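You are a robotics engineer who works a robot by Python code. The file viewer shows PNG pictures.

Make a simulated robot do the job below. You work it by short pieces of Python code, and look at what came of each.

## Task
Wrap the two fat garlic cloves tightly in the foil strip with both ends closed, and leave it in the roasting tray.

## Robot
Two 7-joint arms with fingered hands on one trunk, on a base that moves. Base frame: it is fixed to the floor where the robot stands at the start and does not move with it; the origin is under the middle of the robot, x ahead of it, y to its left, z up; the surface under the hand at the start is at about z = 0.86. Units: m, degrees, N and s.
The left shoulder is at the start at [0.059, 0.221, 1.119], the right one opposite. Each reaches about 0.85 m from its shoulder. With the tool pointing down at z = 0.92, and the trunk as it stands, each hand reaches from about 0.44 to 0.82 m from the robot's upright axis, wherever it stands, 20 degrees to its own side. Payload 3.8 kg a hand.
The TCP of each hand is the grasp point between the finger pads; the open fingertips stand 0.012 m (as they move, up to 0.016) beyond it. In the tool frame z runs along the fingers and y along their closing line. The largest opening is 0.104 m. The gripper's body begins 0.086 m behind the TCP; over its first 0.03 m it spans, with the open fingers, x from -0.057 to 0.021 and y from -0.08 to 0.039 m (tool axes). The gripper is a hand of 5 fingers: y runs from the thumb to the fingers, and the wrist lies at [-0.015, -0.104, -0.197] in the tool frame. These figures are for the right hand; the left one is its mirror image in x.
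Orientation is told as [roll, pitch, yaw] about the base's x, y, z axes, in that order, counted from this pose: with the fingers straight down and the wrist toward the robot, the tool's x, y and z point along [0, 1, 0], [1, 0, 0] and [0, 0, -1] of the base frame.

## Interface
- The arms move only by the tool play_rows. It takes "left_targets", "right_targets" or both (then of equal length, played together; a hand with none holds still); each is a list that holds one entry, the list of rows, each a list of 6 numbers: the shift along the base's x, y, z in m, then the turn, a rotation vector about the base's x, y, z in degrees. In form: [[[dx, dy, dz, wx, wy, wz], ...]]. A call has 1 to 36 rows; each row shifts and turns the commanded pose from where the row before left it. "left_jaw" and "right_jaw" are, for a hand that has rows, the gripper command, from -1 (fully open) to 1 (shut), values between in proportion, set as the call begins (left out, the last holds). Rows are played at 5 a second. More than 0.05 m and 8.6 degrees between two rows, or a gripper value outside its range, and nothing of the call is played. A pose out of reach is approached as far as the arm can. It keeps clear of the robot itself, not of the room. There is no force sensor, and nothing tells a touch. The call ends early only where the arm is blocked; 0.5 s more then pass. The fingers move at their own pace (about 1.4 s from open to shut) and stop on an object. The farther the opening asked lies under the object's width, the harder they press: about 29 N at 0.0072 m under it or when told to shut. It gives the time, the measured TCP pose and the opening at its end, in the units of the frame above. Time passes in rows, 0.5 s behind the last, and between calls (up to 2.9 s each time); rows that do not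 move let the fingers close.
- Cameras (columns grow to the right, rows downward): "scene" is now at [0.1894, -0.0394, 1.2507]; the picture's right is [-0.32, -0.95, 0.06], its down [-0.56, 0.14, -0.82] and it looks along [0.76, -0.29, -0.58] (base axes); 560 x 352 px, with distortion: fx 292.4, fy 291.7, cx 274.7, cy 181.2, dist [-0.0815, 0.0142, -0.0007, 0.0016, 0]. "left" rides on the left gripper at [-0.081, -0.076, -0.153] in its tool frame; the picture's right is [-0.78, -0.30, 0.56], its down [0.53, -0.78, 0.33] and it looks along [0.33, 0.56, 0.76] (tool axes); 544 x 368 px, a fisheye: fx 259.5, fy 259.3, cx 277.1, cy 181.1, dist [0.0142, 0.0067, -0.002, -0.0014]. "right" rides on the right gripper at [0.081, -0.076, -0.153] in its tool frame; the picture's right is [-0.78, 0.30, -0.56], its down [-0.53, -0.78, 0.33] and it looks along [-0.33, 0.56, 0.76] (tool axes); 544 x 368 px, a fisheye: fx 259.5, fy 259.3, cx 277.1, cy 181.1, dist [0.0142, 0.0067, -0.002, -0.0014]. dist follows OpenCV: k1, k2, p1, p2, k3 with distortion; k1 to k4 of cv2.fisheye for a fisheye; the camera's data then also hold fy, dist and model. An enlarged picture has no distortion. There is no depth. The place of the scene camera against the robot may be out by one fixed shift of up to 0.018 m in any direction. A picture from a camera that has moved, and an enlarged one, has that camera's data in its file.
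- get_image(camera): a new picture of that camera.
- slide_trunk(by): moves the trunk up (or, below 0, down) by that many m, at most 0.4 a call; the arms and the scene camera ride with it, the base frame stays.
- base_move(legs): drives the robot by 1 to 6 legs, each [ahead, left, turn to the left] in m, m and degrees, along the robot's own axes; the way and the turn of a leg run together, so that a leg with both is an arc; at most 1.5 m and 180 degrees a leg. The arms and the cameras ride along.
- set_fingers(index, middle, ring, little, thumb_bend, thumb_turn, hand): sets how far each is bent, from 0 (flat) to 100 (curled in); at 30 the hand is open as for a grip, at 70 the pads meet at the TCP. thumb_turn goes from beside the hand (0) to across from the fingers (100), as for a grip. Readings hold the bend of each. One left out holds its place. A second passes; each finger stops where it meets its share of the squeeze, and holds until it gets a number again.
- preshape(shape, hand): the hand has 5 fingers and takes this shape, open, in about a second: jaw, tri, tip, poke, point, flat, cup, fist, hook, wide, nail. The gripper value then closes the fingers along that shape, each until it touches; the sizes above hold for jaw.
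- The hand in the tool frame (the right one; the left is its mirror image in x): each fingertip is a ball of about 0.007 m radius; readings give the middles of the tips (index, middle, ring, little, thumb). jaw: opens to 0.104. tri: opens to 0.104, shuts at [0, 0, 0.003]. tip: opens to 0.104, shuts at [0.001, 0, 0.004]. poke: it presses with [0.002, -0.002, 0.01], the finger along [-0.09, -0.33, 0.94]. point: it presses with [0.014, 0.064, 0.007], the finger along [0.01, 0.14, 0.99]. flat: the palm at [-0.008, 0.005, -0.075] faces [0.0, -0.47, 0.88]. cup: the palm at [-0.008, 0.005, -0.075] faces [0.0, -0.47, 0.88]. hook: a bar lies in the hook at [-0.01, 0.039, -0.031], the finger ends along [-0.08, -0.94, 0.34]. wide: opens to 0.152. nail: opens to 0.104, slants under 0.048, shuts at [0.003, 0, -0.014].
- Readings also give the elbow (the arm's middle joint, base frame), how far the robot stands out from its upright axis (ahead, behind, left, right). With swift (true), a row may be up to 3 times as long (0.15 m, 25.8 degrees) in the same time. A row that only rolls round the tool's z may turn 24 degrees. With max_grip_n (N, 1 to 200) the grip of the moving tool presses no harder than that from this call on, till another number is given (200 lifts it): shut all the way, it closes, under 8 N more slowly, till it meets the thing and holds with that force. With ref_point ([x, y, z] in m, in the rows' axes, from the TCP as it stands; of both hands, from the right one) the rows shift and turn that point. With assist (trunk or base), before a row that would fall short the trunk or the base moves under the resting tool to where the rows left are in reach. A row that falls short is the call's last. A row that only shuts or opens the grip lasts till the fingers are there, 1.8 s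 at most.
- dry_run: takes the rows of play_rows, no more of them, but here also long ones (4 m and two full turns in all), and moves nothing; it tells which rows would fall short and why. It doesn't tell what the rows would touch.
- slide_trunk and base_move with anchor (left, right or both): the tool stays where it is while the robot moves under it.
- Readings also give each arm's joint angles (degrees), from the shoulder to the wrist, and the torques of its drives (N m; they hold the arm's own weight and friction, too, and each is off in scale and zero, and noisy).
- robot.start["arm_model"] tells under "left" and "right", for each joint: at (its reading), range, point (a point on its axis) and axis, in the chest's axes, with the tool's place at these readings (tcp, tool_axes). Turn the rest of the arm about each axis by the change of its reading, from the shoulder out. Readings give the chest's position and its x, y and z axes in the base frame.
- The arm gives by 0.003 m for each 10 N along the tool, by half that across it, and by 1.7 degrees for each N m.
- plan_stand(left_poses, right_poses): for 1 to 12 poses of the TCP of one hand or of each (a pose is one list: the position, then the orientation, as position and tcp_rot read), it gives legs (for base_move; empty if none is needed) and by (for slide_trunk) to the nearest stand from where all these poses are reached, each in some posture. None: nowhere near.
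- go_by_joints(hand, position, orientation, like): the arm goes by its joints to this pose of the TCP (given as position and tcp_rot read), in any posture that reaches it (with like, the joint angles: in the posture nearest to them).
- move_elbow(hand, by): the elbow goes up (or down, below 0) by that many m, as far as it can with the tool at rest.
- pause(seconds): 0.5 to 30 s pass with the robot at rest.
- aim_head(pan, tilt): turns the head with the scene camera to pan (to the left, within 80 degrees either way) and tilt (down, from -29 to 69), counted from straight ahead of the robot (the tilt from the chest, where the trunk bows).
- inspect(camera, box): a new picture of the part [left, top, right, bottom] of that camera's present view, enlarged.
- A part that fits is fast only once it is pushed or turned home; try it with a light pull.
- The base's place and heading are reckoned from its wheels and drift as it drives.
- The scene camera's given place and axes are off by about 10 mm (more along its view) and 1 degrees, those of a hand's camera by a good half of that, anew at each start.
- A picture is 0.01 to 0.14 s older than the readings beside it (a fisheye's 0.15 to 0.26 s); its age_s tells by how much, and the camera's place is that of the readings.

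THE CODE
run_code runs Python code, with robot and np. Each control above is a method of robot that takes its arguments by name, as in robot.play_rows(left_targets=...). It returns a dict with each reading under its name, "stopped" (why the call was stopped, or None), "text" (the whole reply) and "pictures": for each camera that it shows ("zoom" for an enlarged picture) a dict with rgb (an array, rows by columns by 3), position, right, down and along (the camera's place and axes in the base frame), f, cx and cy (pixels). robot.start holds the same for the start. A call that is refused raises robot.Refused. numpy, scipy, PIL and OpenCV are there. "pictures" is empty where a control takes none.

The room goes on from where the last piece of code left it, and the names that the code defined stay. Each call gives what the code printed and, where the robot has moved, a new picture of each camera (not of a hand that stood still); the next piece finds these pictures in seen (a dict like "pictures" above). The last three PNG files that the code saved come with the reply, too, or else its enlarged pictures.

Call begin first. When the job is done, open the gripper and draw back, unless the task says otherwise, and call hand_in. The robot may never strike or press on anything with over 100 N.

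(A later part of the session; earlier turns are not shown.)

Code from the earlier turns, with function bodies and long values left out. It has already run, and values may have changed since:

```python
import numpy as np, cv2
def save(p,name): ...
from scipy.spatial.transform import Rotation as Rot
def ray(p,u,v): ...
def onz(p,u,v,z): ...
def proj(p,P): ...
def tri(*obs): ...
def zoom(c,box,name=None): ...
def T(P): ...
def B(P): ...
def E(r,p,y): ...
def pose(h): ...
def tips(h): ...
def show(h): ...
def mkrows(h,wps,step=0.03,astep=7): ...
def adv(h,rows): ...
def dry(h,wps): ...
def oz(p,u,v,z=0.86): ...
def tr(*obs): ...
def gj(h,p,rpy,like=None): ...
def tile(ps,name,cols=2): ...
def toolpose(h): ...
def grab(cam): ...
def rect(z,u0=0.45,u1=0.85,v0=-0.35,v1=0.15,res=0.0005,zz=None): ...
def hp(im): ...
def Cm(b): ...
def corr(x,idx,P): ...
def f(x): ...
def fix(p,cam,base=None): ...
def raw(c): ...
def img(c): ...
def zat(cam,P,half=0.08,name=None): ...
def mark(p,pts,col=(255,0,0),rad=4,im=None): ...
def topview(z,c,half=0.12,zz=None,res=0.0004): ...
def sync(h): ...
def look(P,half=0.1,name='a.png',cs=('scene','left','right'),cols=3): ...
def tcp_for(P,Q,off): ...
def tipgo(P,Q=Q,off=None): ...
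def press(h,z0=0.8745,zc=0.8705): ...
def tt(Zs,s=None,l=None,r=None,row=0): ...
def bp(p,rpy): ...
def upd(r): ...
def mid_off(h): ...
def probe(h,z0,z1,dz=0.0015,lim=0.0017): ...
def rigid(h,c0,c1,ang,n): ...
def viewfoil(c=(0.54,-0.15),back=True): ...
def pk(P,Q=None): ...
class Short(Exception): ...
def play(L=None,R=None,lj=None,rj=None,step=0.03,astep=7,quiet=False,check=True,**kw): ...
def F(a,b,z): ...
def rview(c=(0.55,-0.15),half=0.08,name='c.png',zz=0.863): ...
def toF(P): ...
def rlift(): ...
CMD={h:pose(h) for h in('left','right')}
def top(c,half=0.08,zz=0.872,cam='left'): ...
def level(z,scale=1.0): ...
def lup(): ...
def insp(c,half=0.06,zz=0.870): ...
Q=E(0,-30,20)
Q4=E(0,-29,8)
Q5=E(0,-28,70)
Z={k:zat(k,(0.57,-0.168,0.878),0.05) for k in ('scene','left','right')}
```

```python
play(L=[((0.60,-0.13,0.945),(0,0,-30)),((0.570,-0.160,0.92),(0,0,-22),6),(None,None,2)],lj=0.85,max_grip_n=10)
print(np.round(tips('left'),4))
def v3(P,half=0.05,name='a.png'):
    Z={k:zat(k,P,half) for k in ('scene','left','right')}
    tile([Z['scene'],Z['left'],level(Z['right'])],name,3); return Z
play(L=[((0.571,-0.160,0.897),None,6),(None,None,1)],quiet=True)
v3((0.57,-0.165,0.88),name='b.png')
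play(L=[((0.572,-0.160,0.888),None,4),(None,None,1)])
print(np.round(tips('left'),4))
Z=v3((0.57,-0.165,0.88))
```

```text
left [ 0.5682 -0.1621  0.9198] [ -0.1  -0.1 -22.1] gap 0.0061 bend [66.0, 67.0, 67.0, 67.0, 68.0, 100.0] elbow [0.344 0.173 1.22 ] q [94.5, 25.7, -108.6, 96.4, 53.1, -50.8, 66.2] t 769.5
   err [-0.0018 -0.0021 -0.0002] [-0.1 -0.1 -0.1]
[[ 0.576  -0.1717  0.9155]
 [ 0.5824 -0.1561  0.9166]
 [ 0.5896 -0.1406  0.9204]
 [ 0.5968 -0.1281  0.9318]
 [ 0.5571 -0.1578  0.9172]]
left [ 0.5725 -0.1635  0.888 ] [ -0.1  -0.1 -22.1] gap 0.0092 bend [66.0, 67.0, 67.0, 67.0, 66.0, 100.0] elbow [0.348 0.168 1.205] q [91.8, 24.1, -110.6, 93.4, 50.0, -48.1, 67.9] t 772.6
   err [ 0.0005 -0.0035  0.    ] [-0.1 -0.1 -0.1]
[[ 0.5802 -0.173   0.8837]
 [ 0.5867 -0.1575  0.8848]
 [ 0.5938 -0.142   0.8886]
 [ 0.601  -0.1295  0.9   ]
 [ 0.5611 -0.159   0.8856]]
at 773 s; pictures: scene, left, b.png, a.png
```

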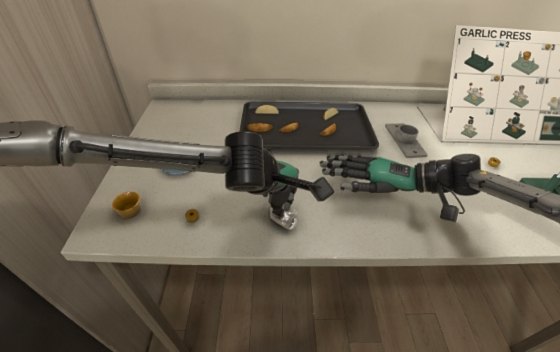

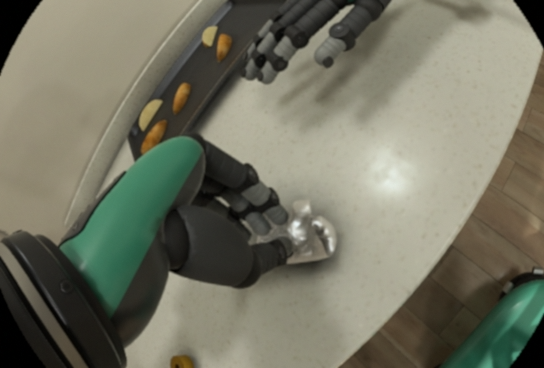

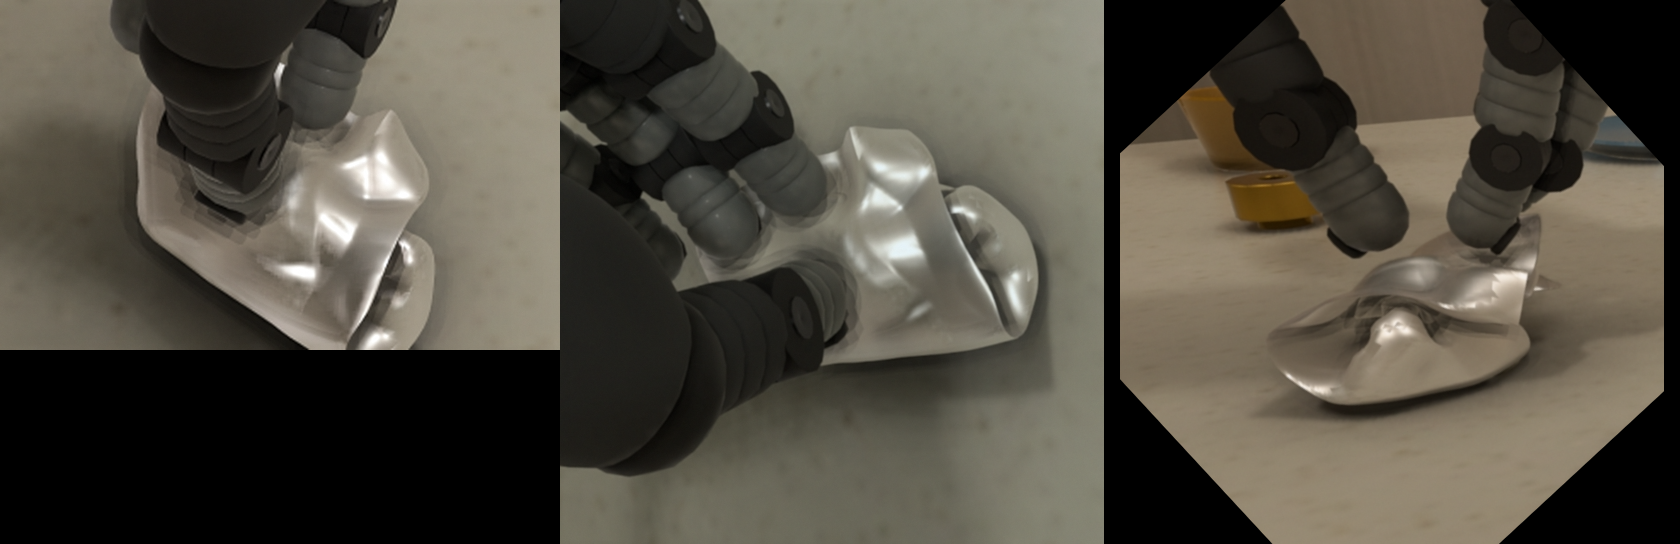

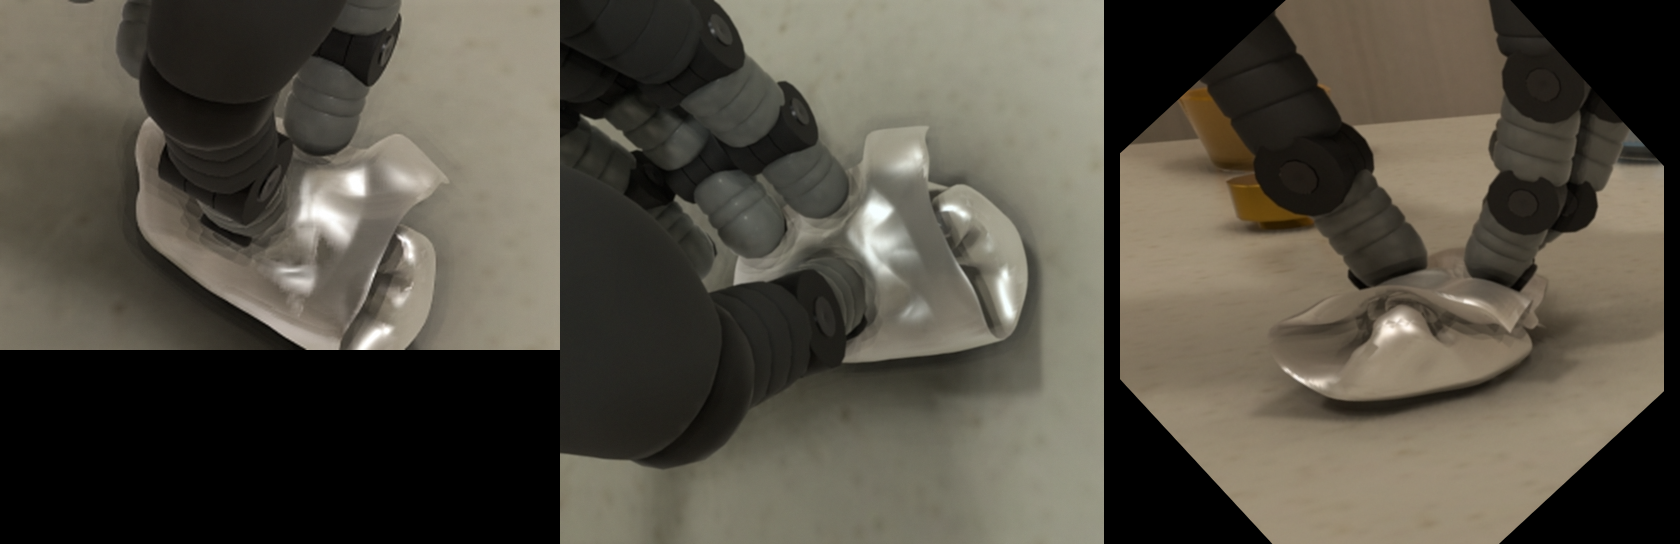

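```python
play(L=[((0.572,-0.160,0.886),None,2),(None,None,2)])
print(np.round(tips('left'),4))
r=upd(robot.set_fingers(index=61,middle=61,ring=61,little=61,hand='left'))
show('left'); print(np.round(tips('left'),4))
Z=v3((0.575,-0.165,0.878))
```

```text
left [ 0.5727 -0.1618  0.8864] [ -0.1  -0.1 -22.1] gap 0.0074 bend [66.0, 67.0, 67.0, 67.0, 67.0, 100.0] elbow [0.348 0.165 1.204] q [91.6, 24.1, -110.6, 93.2, 49.8, -48.0, 68.0] t 773.9
   err [ 0.0007 -0.0018  0.0004] [-0.1 -0.1 -0.1]
[[ 0.5805 -0.1713  0.8821]
 [ 0.5869 -0.1558  0.8832]
 [ 0.5941 -0.1402  0.887 ]
 [ 0.6013 -0.1278  0.8984]
 [ 0.5612 -0.1583  0.8839]]
left [ 0.5726 -0.1618  0.8861] [ -0.1  -0.1 -22.1] gap 0.0161 bend [61.0, 61.0, 61.0, 61.0, 67.0, 100.0] elbow [0.348 0.166 1.205] q [91.5, 24.0, -110.6, 93.2, 49.8, -48.0, 68.0] t 774.9
[[ 0.5871 -0.1741  0.8821]
 [ 0.5946 -0.1591  0.8831]
 [ 0.6007 -0.1434  0.8861]
 [ 0.6081 -0.1308  0.8984]
 [ 0.5611 -0.1583  0.8836]]
at 775 s; pictures: scene, left, a.png
```

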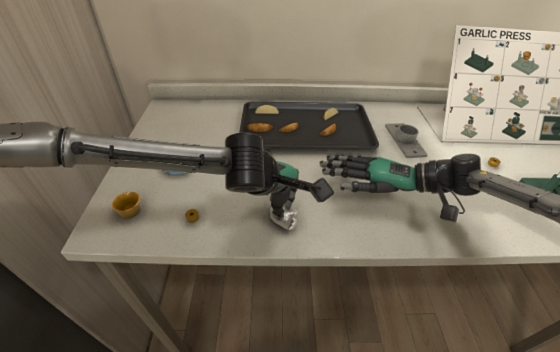

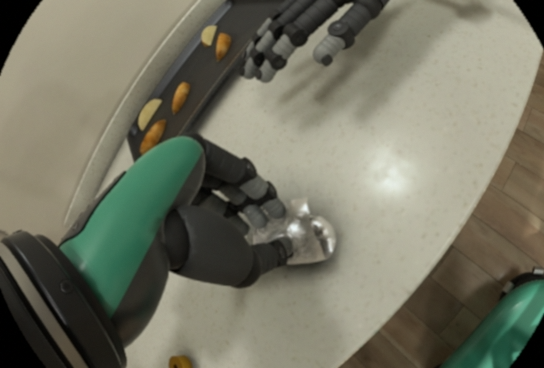

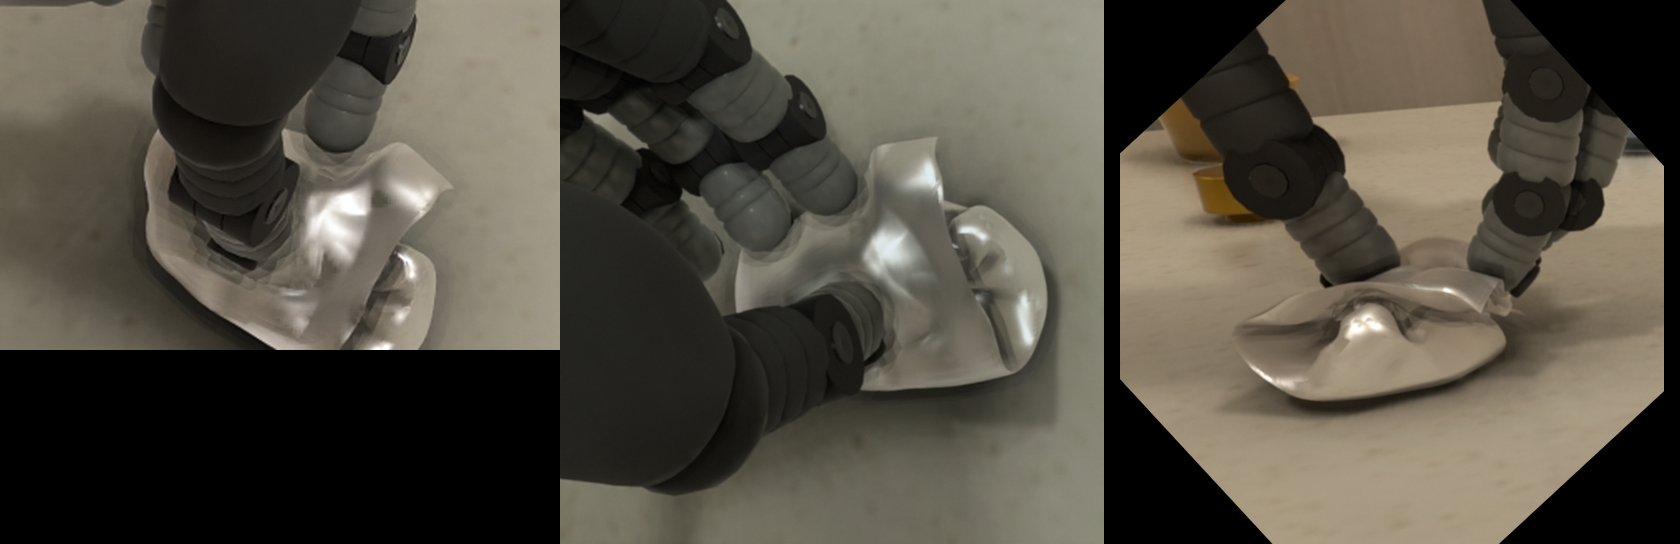

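```python
def pivot(h,P,axis,ang,n,shift=(0,0,0)):
    p,R=CMD[h]; P=np.array(P); k=np.array(axis,float); k/=np.linalg.norm(k); w=[]
    for t in np.linspace(0,1,n+1)[1:]:
        Rk=Rot.from_rotvec(k*np.radians(ang*t)); w.append((P+Rk.apply(p-P)+np.array(shift)*t,Rk*R,1))
    return w
P=tips('left')[4]+(CMD['left'][0]-pose('left')[0])
play(L=pivot('left',P,(0.376,0.926,0),19,8)+[(None,None,2)])
print(np.round(tips('left'),4))
Z=v3((0.575,-0.165,0.878))
```

```text
left [ 0.5715 -0.163   0.8833] [ -0.  19. -22.] gap 0.0164 bend [61.0, 61.0, 61.0, 61.0, 67.0, 100.0] elbow [0.361 0.115 1.205] q [91.6, 14.1, -107.9, 74.0, 80.2, -57.8, 42.9] t 777.0
   err [-0.0006 -0.003   0.0013] [-0.  0.  0.]
[[ 0.584  -0.1748  0.8733]
 [ 0.5916 -0.1595  0.8742]
 [ 0.5986 -0.1442  0.8771]
 [ 0.6096 -0.133   0.888 ]
 [ 0.5598 -0.1595  0.8848]]
at 777 s; pictures: scene, left, a.png
```

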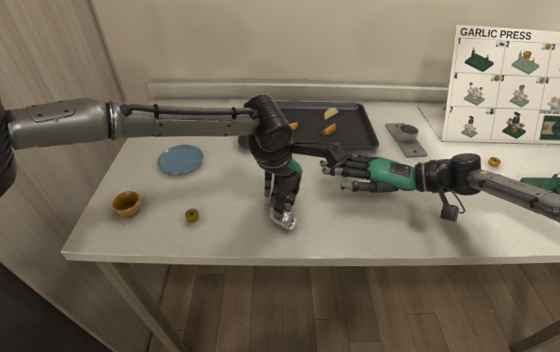

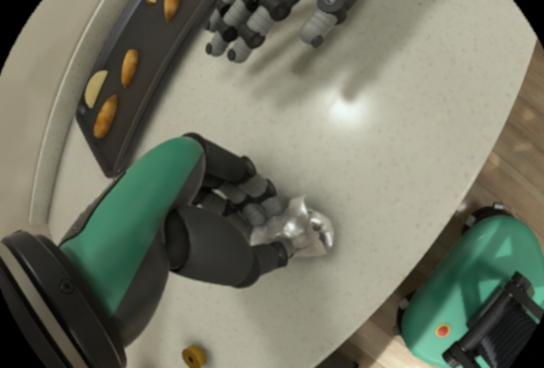

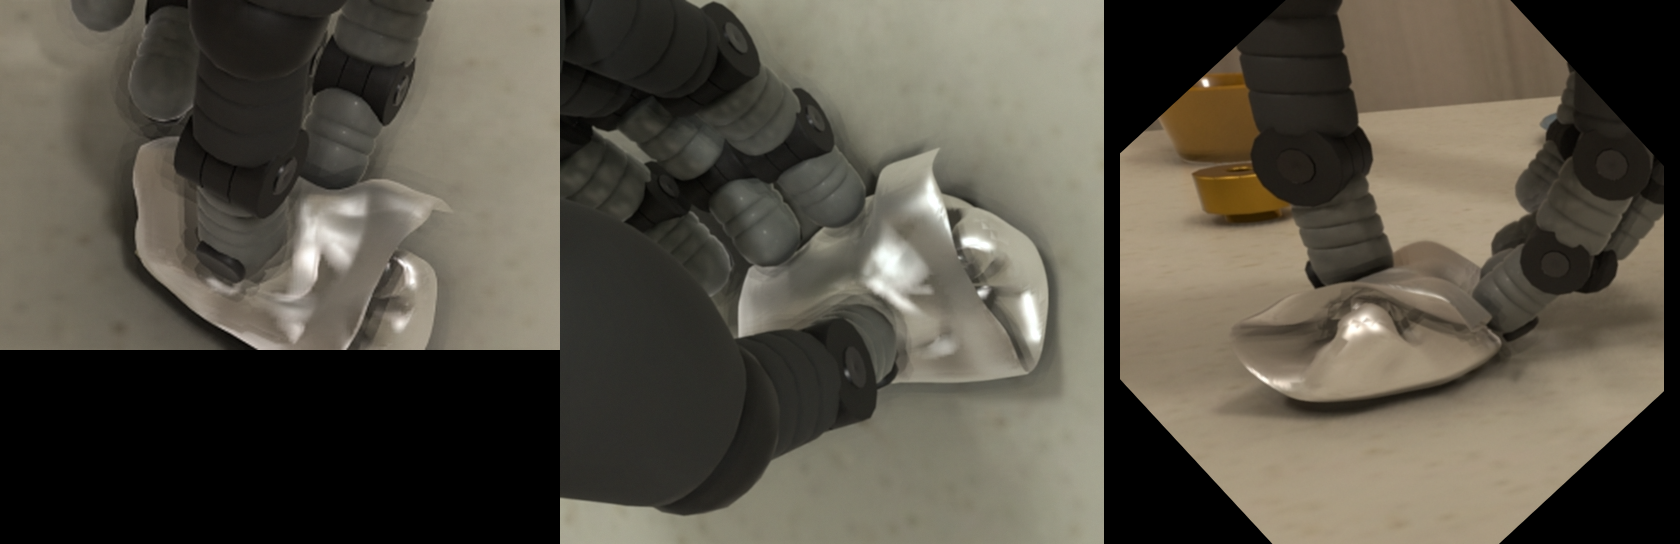

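```python
r=upd(robot.set_fingers(index=57,middle=57,ring=57,little=57,hand='left'))
p=CMD['left'][0]
play(L=[(p+[0.001,0,0.012],None,4),(p+[0.002,0,0.04],None,4),((0.62,-0.16,0.94),(0,0,-45)),((0.675,-0.12,0.935),(0,0,-45)),(None,None,2)],quiet=True)
Z=insp((0.565,-0.165),0.05)
```

```text
at 782 s; pictures: scene, left, a.png
```

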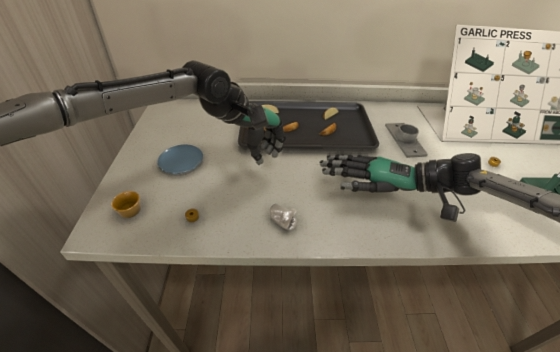

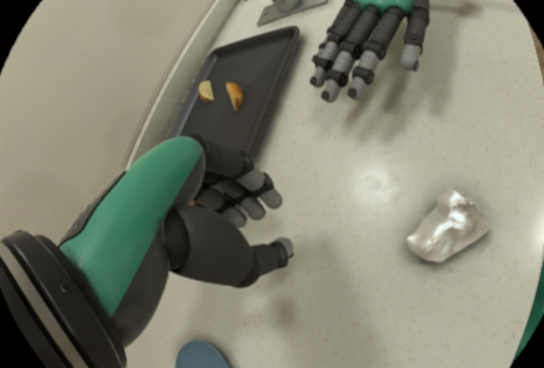

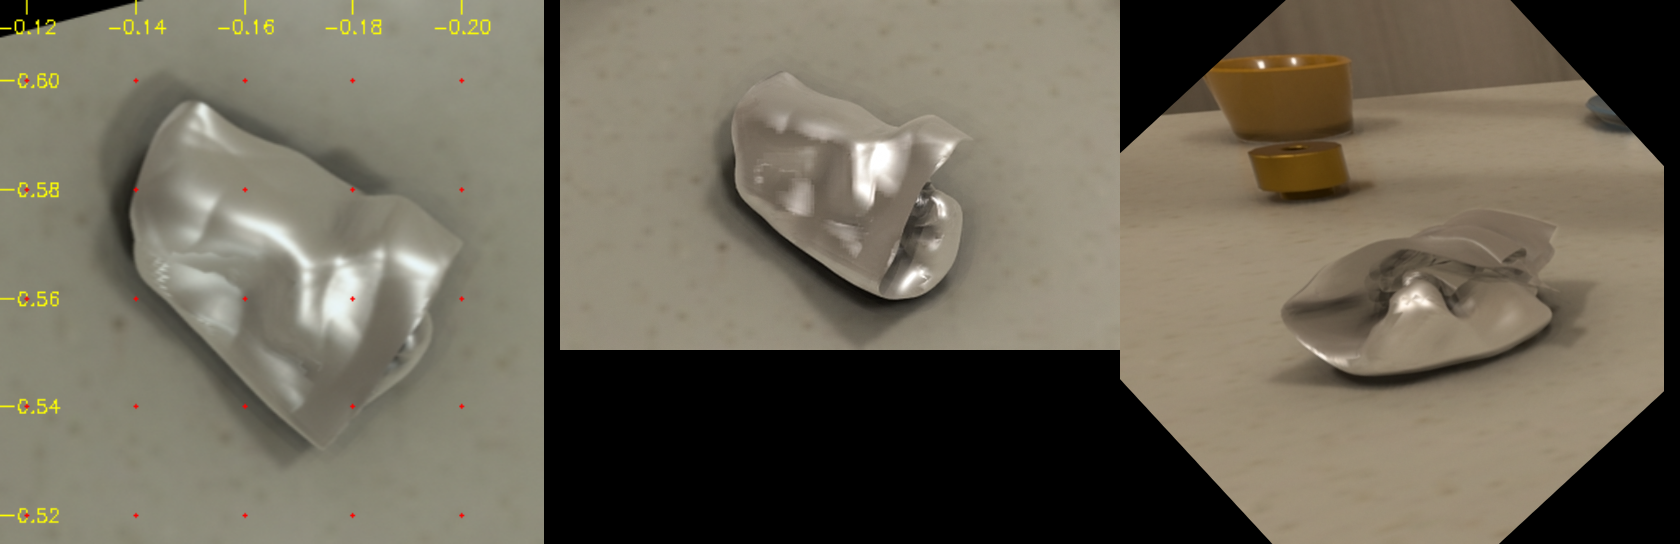

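```python
play(L=[((0.60,-0.14,0.945),(0,0,0)),((0.567,-0.166,0.925),(0,0,58)),(None,None,2)],lj=-0.55,max_grip_n=6)
play(L=[((0.567,-0.165,0.877),None,8),(None,None,2)])
print(np.round(tips('left'),4))
Z=v3((0.567,-0.165,0.875),0.06)
```

```text
left [ 0.5659 -0.1697  0.924 ] [-0.2  0.1 57.7] gap 0.0835 bend [39.0, 39.0, 39.0, 39.0, 37.0, 98.0] elbow [0.362 0.04  1.196] q [89.8, -0.7, -102.7, 69.7, 61.6, -100.1, 128.9] t 785.8
   err [-0.0011 -0.0037 -0.001 ] [-0.2 -0.1 -0.3]
left [ 0.5673 -0.1695  0.8767] [-0.1  0.  57.5] gap 0.0835 bend [39.0, 39.0, 39.0, 39.0, 37.0, 98.0] elbow [0.354 0.036 1.162] q [82.4, -1.8, -101.8, 65.3, 54.7, -97.8, 128.3] t 787.8
   err [ 0.0003 -0.0045 -0.0003] [-0.1 -0.1 -0.5]
[[ 0.5981 -0.1334  0.8732]
 [ 0.5836 -0.1225  0.8723]
 [ 0.5692 -0.1138  0.8758]
 [ 0.5562 -0.1061  0.8919]
 [ 0.5405 -0.2107  0.8739]]
at 788 s; pictures: scene, left, a.png
```

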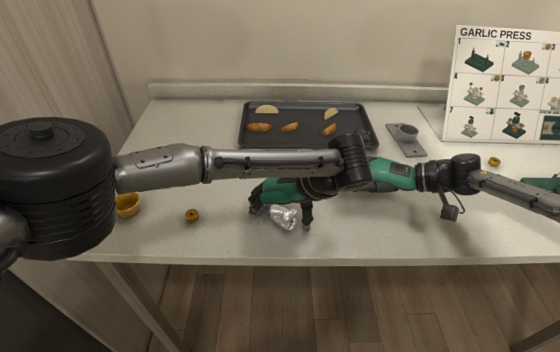

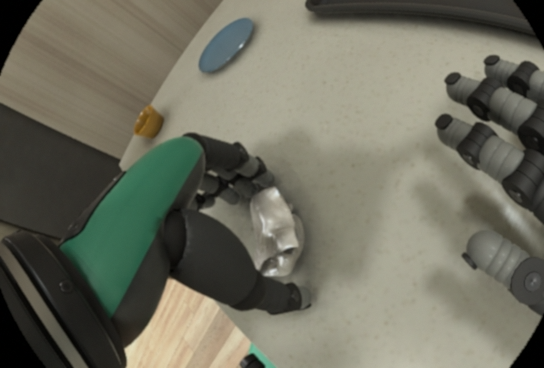

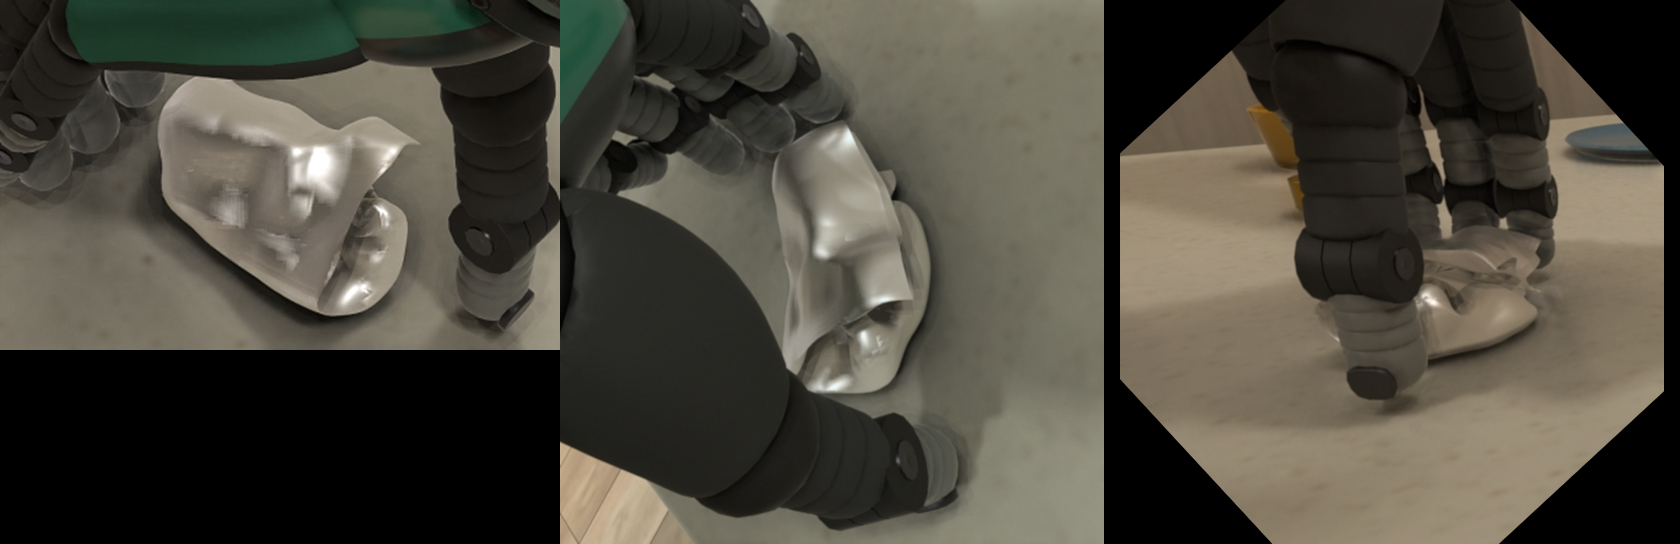

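```python
CMD['left']=pose('left')
play(L=[((0.566,-0.166,0.8765),(0,0,57),2),(None,None,5)],lj=0.04,max_grip_n=6)
print(np.round(tips('left'),4))
v3((0.567,-0.165,0.875),0.055,'b.png')
play(L=[(None,None,5)],lj=0.25,max_grip_n=6)
print(np.round(tips('left'),4))
Z=v3((0.567,-0.165,0.875),0.055)
```

```text
left [ 0.5659 -0.1654  0.8756] [-0.2  0.  57.5] gap 0.0398 bend [55.0, 55.0, 59.0, 59.0, 54.0, 100.0] elbow [0.357 0.042 1.161] q [82.4, -0.9, -101.8, 66.6, 54.6, -97.9, 128.7] t 789.7
   err [-0.0001  0.0006 -0.0009] [-0.1 -0.2  0.5]
[[ 0.5852 -0.1469  0.8716]
 [ 0.5716 -0.1365  0.8715]
 [ 0.5544 -0.1316  0.8744]
 [ 0.5428 -0.1219  0.8881]
 [ 0.5514 -0.1881  0.8727]]
left [ 0.5659 -0.1655  0.8755] [-0.2  0.  57.5] gap 0.0387 bend [55.0, 55.0, 55.0, 55.0, 55.0, 100.0] elbow [0.357 0.042 1.161] q [82.4, -0.9, -101.8, 66.6, 54.6, -97.9, 128.7] t 791.9
   err [-0.0001  0.0005 -0.001 ] [-0.1 -0.2  0.5]
[[ 0.586  -0.146   0.8717]
 [ 0.5716 -0.1365  0.8714]
 [ 0.5573 -0.1277  0.8746]
 [ 0.5447 -0.1178  0.8867]
 [ 0.5514 -0.1882  0.8726]]
at 792 s; pictures: scene, left, b.png, a.png
```

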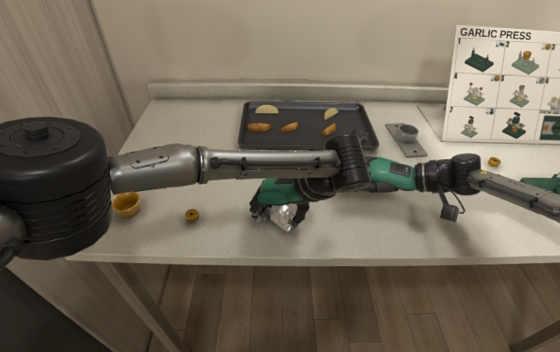

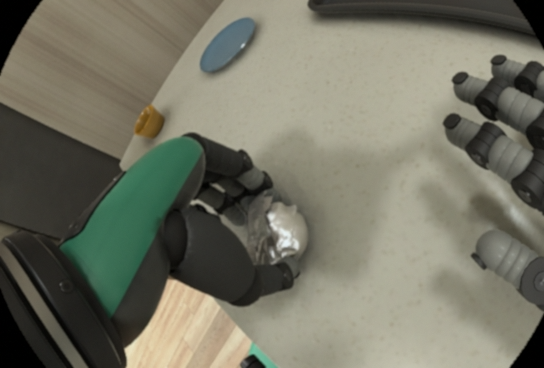

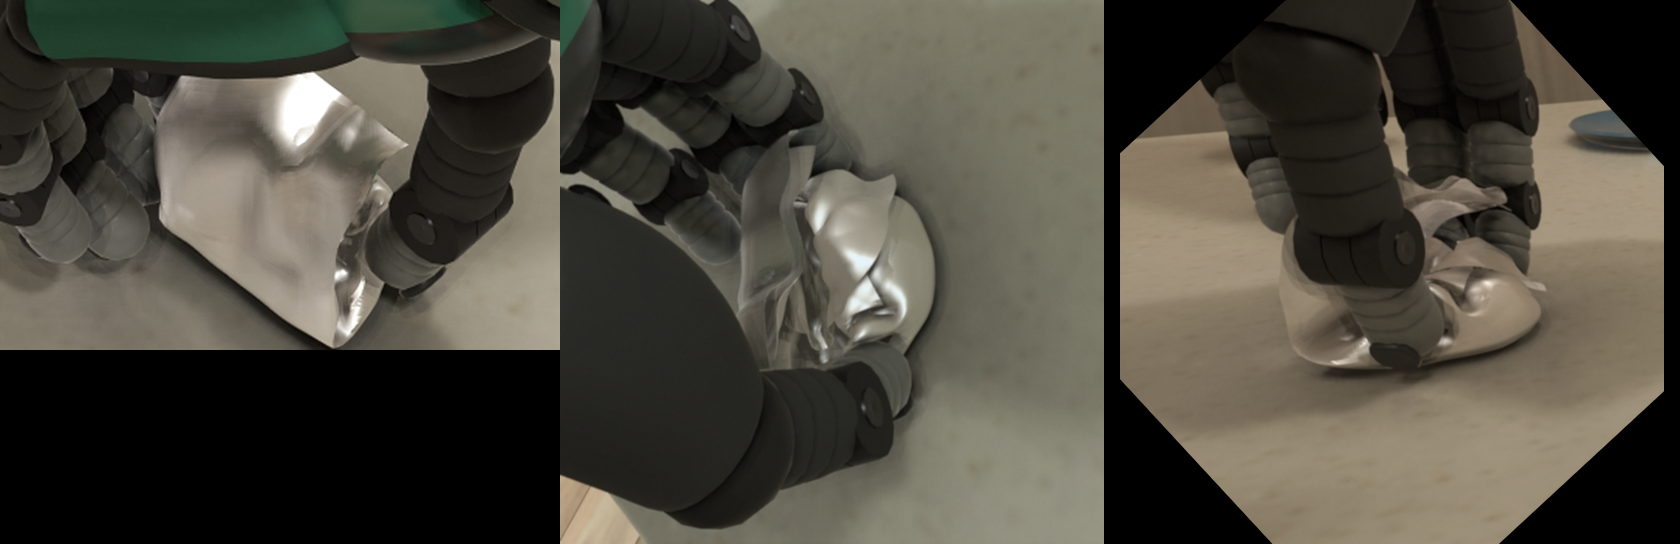

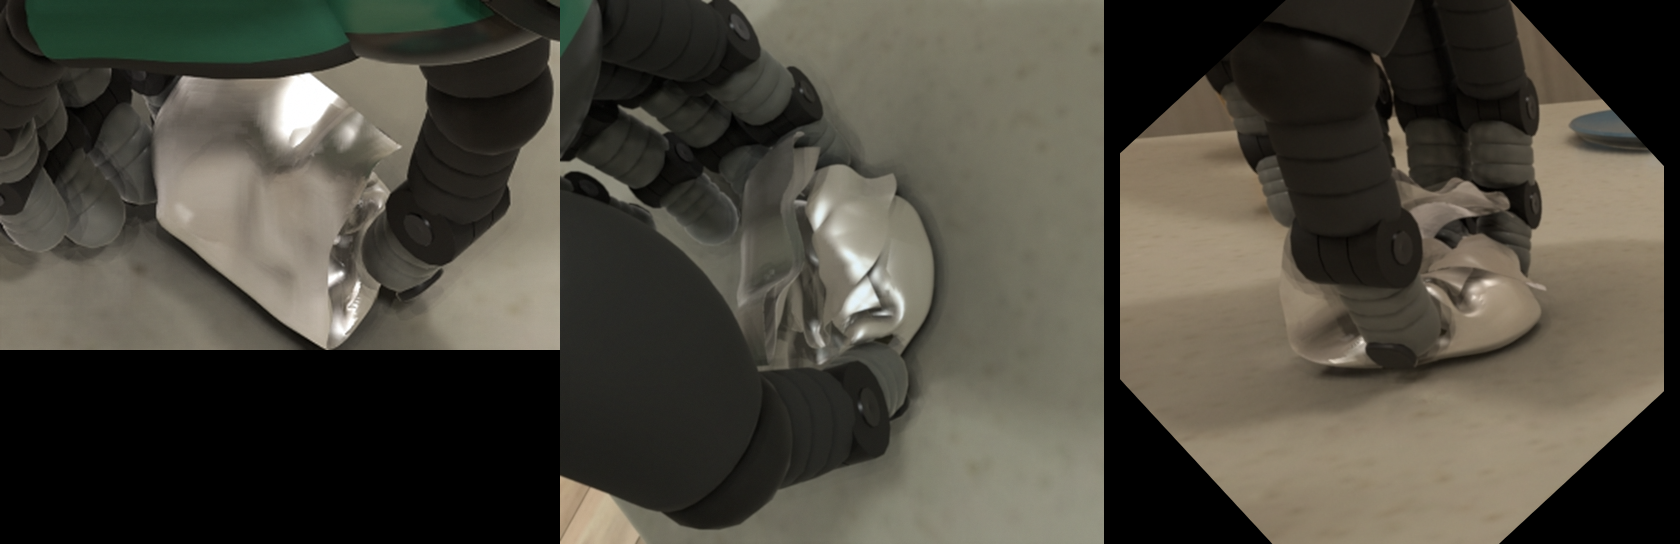

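```python
play(L=[(None,None,6)],lj=-0.6,quiet=True)
play(L=[((0.566,-0.166,0.93),None,7),((0.60,-0.14,0.95),(0,0,0)),((0.675,-0.13,0.935),(0,0,-48)),(None,None,2)],quiet=True)
play(L=[(None,None,3)],lj=0.85,max_grip_n=10)
Z=insp((0.565,-0.165),0.05)
```

```text
left [ 0.6751 -0.1275  0.9347] [  0.    0.  -47.6] gap 0.0085 bend [68.0, 67.0, 67.0, 67.0, 67.0, 100.0] elbow [0.353 0.15  1.184] q [86.2, 20.6, -94.0, 61.3, 92.9, -44.0, -9.7] t 801.7
   err [ 0.0001  0.0025 -0.0003] [-0.  -0.   0.4]
at 802 s; pictures: scene, left, a.png
```

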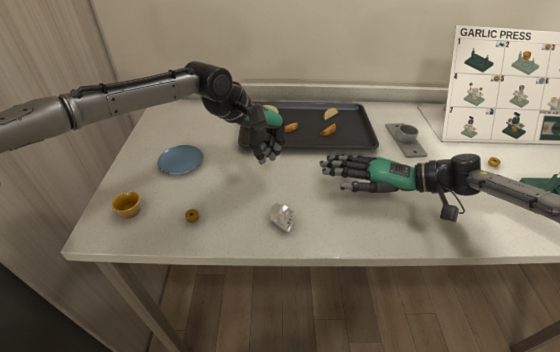

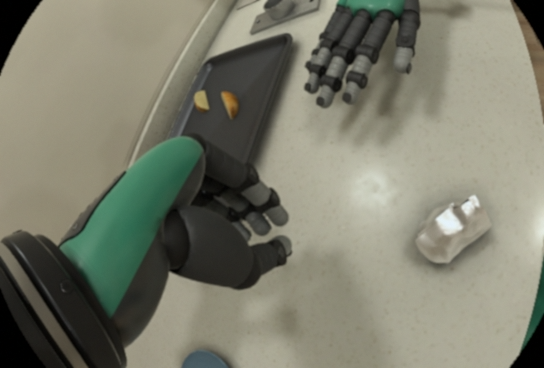

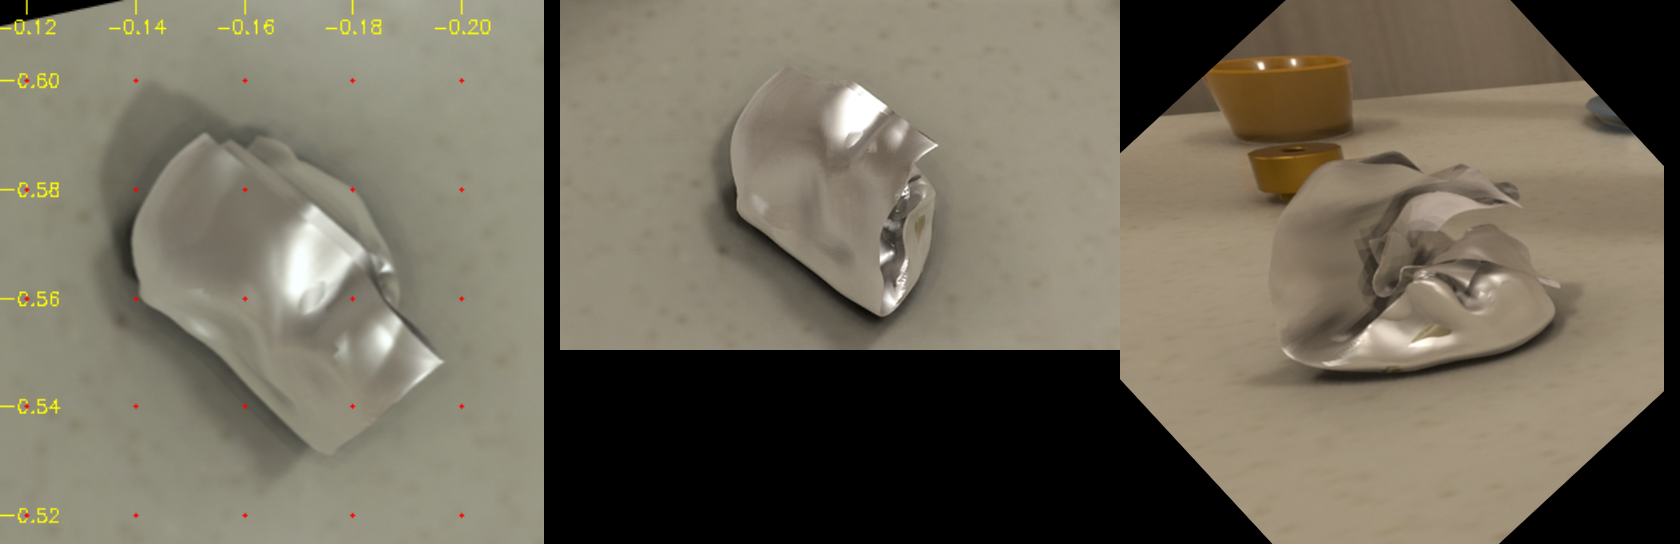

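```python
Zs={k:zat(k,(0.558,-0.185,0.872),0.022) for k in ('scene','left','right')}
tile([Zs['scene'],Zs['left'],level(Zs['right'])],'a.png',3)
```

```text
at 802 s; pictures: a.png
```

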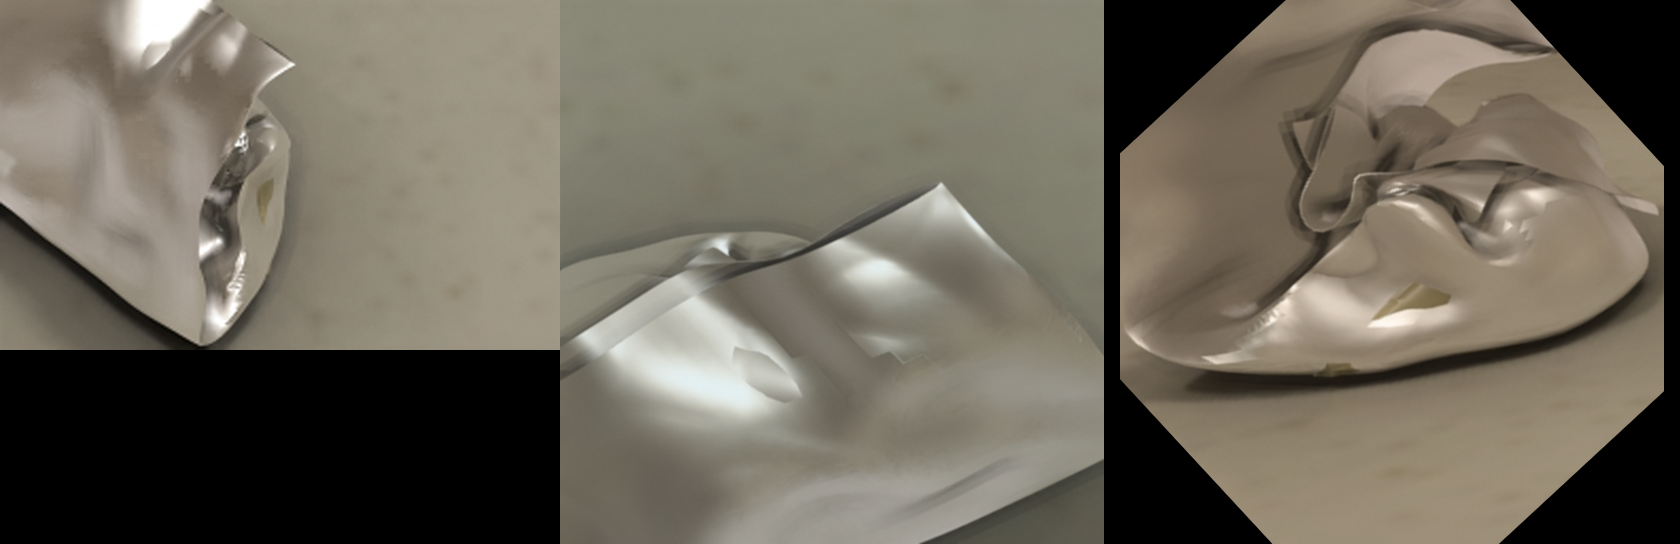

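```python
CMD['left']=pose('left')
play(L=[((0.60,-0.15,0.935),(0,0,-44)),((0.556,-0.159,0.92),(0,0,-42),6),((0.556,-0.159,0.906),None,4),(None,None,1)],lj=0.85,max_grip_n=10)
v3((0.563,-0.165,0.88),name='b.png')
play(L=[((0.560,-0.163,0.897),None,4),((0.563,-0.1655,0.8885),None,4),(None,None,1)])
print(np.round(tips('left'),4))
Z=v3((0.563,-0.165,0.878))
```

```text
left [ 0.5575 -0.1601  0.9063] [  0.   0. -42.] gap 0.0084 bend [68.0, 67.0, 67.0, 67.0, 67.0, 100.0] elbow [0.332 0.196 1.195] q [88.6, 30.7, -103.5, 95.8, 62.2, -41.9, 36.0] t 804.9
   err [ 0.0015 -0.0011  0.0003] [0. 0. 0.]
left [ 0.5628 -0.1667  0.8899] [  0.   -0.1 -42. ] gap 0.0084 bend [68.0, 67.0, 67.0, 67.0, 67.0, 100.0] elbow [0.338 0.185 1.186] q [86.5, 28.3, -103.6, 92.3, 61.1, -40.6, 35.7] t 807.1
   err [-0.0002 -0.0012  0.0014] [-0.1 -0.1 -0. ]
[[ 0.5678 -0.1787  0.8861]
 [ 0.5783 -0.1653  0.8856]
 [ 0.5908 -0.1543  0.8893]
 [ 0.6007 -0.1428  0.9023]
 [ 0.5537 -0.1586  0.8874]]
at 807 s; pictures: scene, left, b.png, a.png
```

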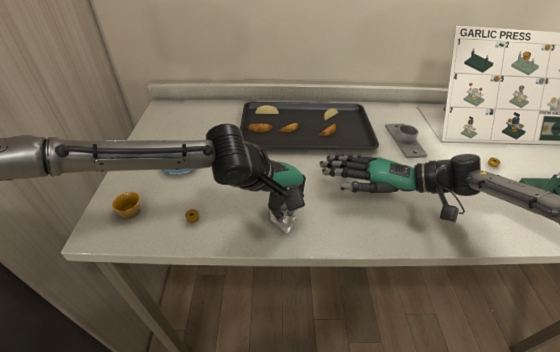

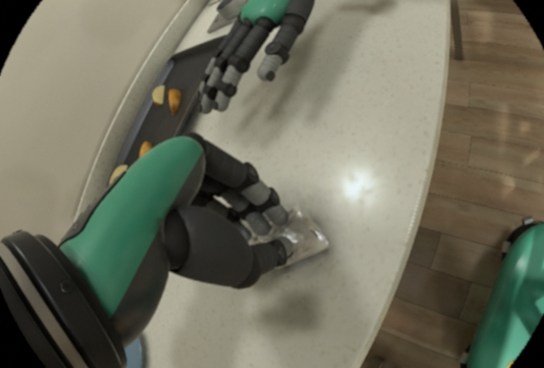

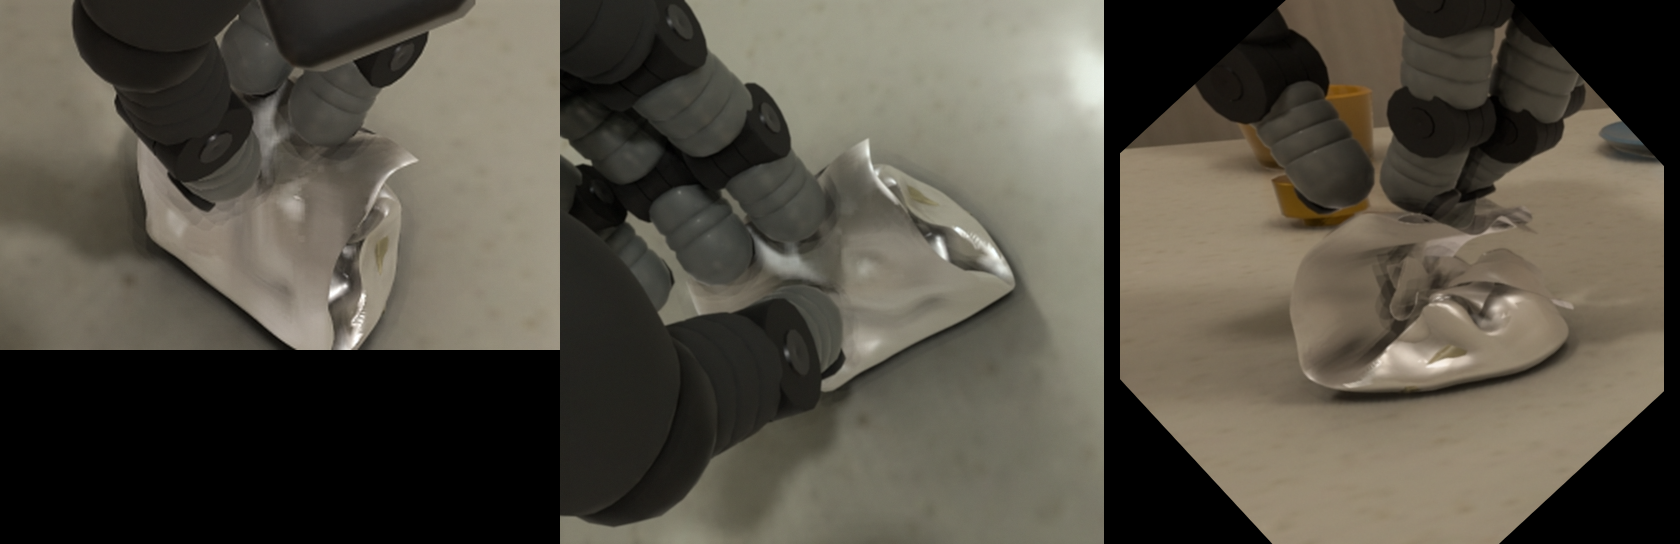

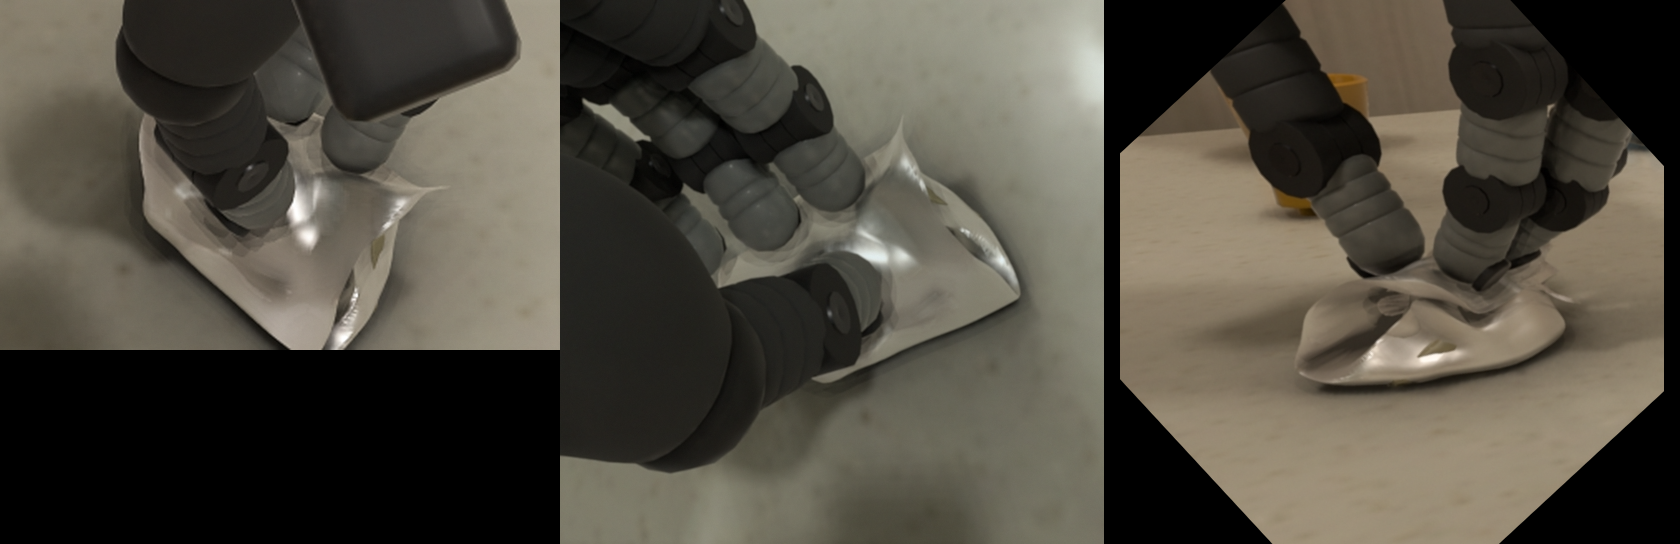

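```python
play(L=[((0.563,-0.1655,0.8865),None,2),(None,None,2)])
r=upd(robot.set_fingers(index=62,middle=62,ring=64,little=64,hand='left'))
print(np.round(tips('left'),4))
v3((0.565,-0.168,0.876),name='b.png')
P=tips('left')[4]+(CMD['left'][0]-pose('left')[0])
play(L=pivot('left',P,(0.669,0.743,0),17,8)+[(None,None,2)])
print(np.round(tips('left'),4))
Z=v3((0.565,-0.168,0.876))
```

```text
left [ 0.5611 -0.167   0.8878] [ -0.1  -0.1 -42.1] gap 0.0066 bend [66.0, 67.0, 67.0, 67.0, 67.0, 100.0] elbow [0.334 0.186 1.183] q [86.3, 28.5, -103.7, 92.4, 60.8, -40.4, 35.8] t 808.4
   err [-0.0019 -0.0015  0.0013] [-0.1 -0.  -0.1]
[[ 0.5713 -0.1809  0.884 ]
 [ 0.5823 -0.1692  0.8832]
 [ 0.5923 -0.1544  0.8875]
 [ 0.6031 -0.1442  0.8999]
 [ 0.5532 -0.1569  0.885 ]]
left [ 0.5608 -0.1682  0.8838] [ -0.2  17.  -42. ] gap 0.015 bend [62.0, 62.0, 64.0, 64.0, 67.0, 100.0] elbow [0.357 0.13  1.192] q [89.0, 17.0, -103.5, 76.8, 81.6, -55.4, 21.2] t 811.5
   err [-0.0024 -0.0026  0.001 ] [-0.1  0.1  0.1]
[[ 0.5685 -0.1828  0.8754]
 [ 0.58   -0.1706  0.875 ]
 [ 0.5903 -0.1571  0.8793]
 [ 0.6038 -0.1493  0.8908]
 [ 0.5515 -0.1599  0.885 ]]
at 812 s; pictures: scene, left, b.png, a.png
```

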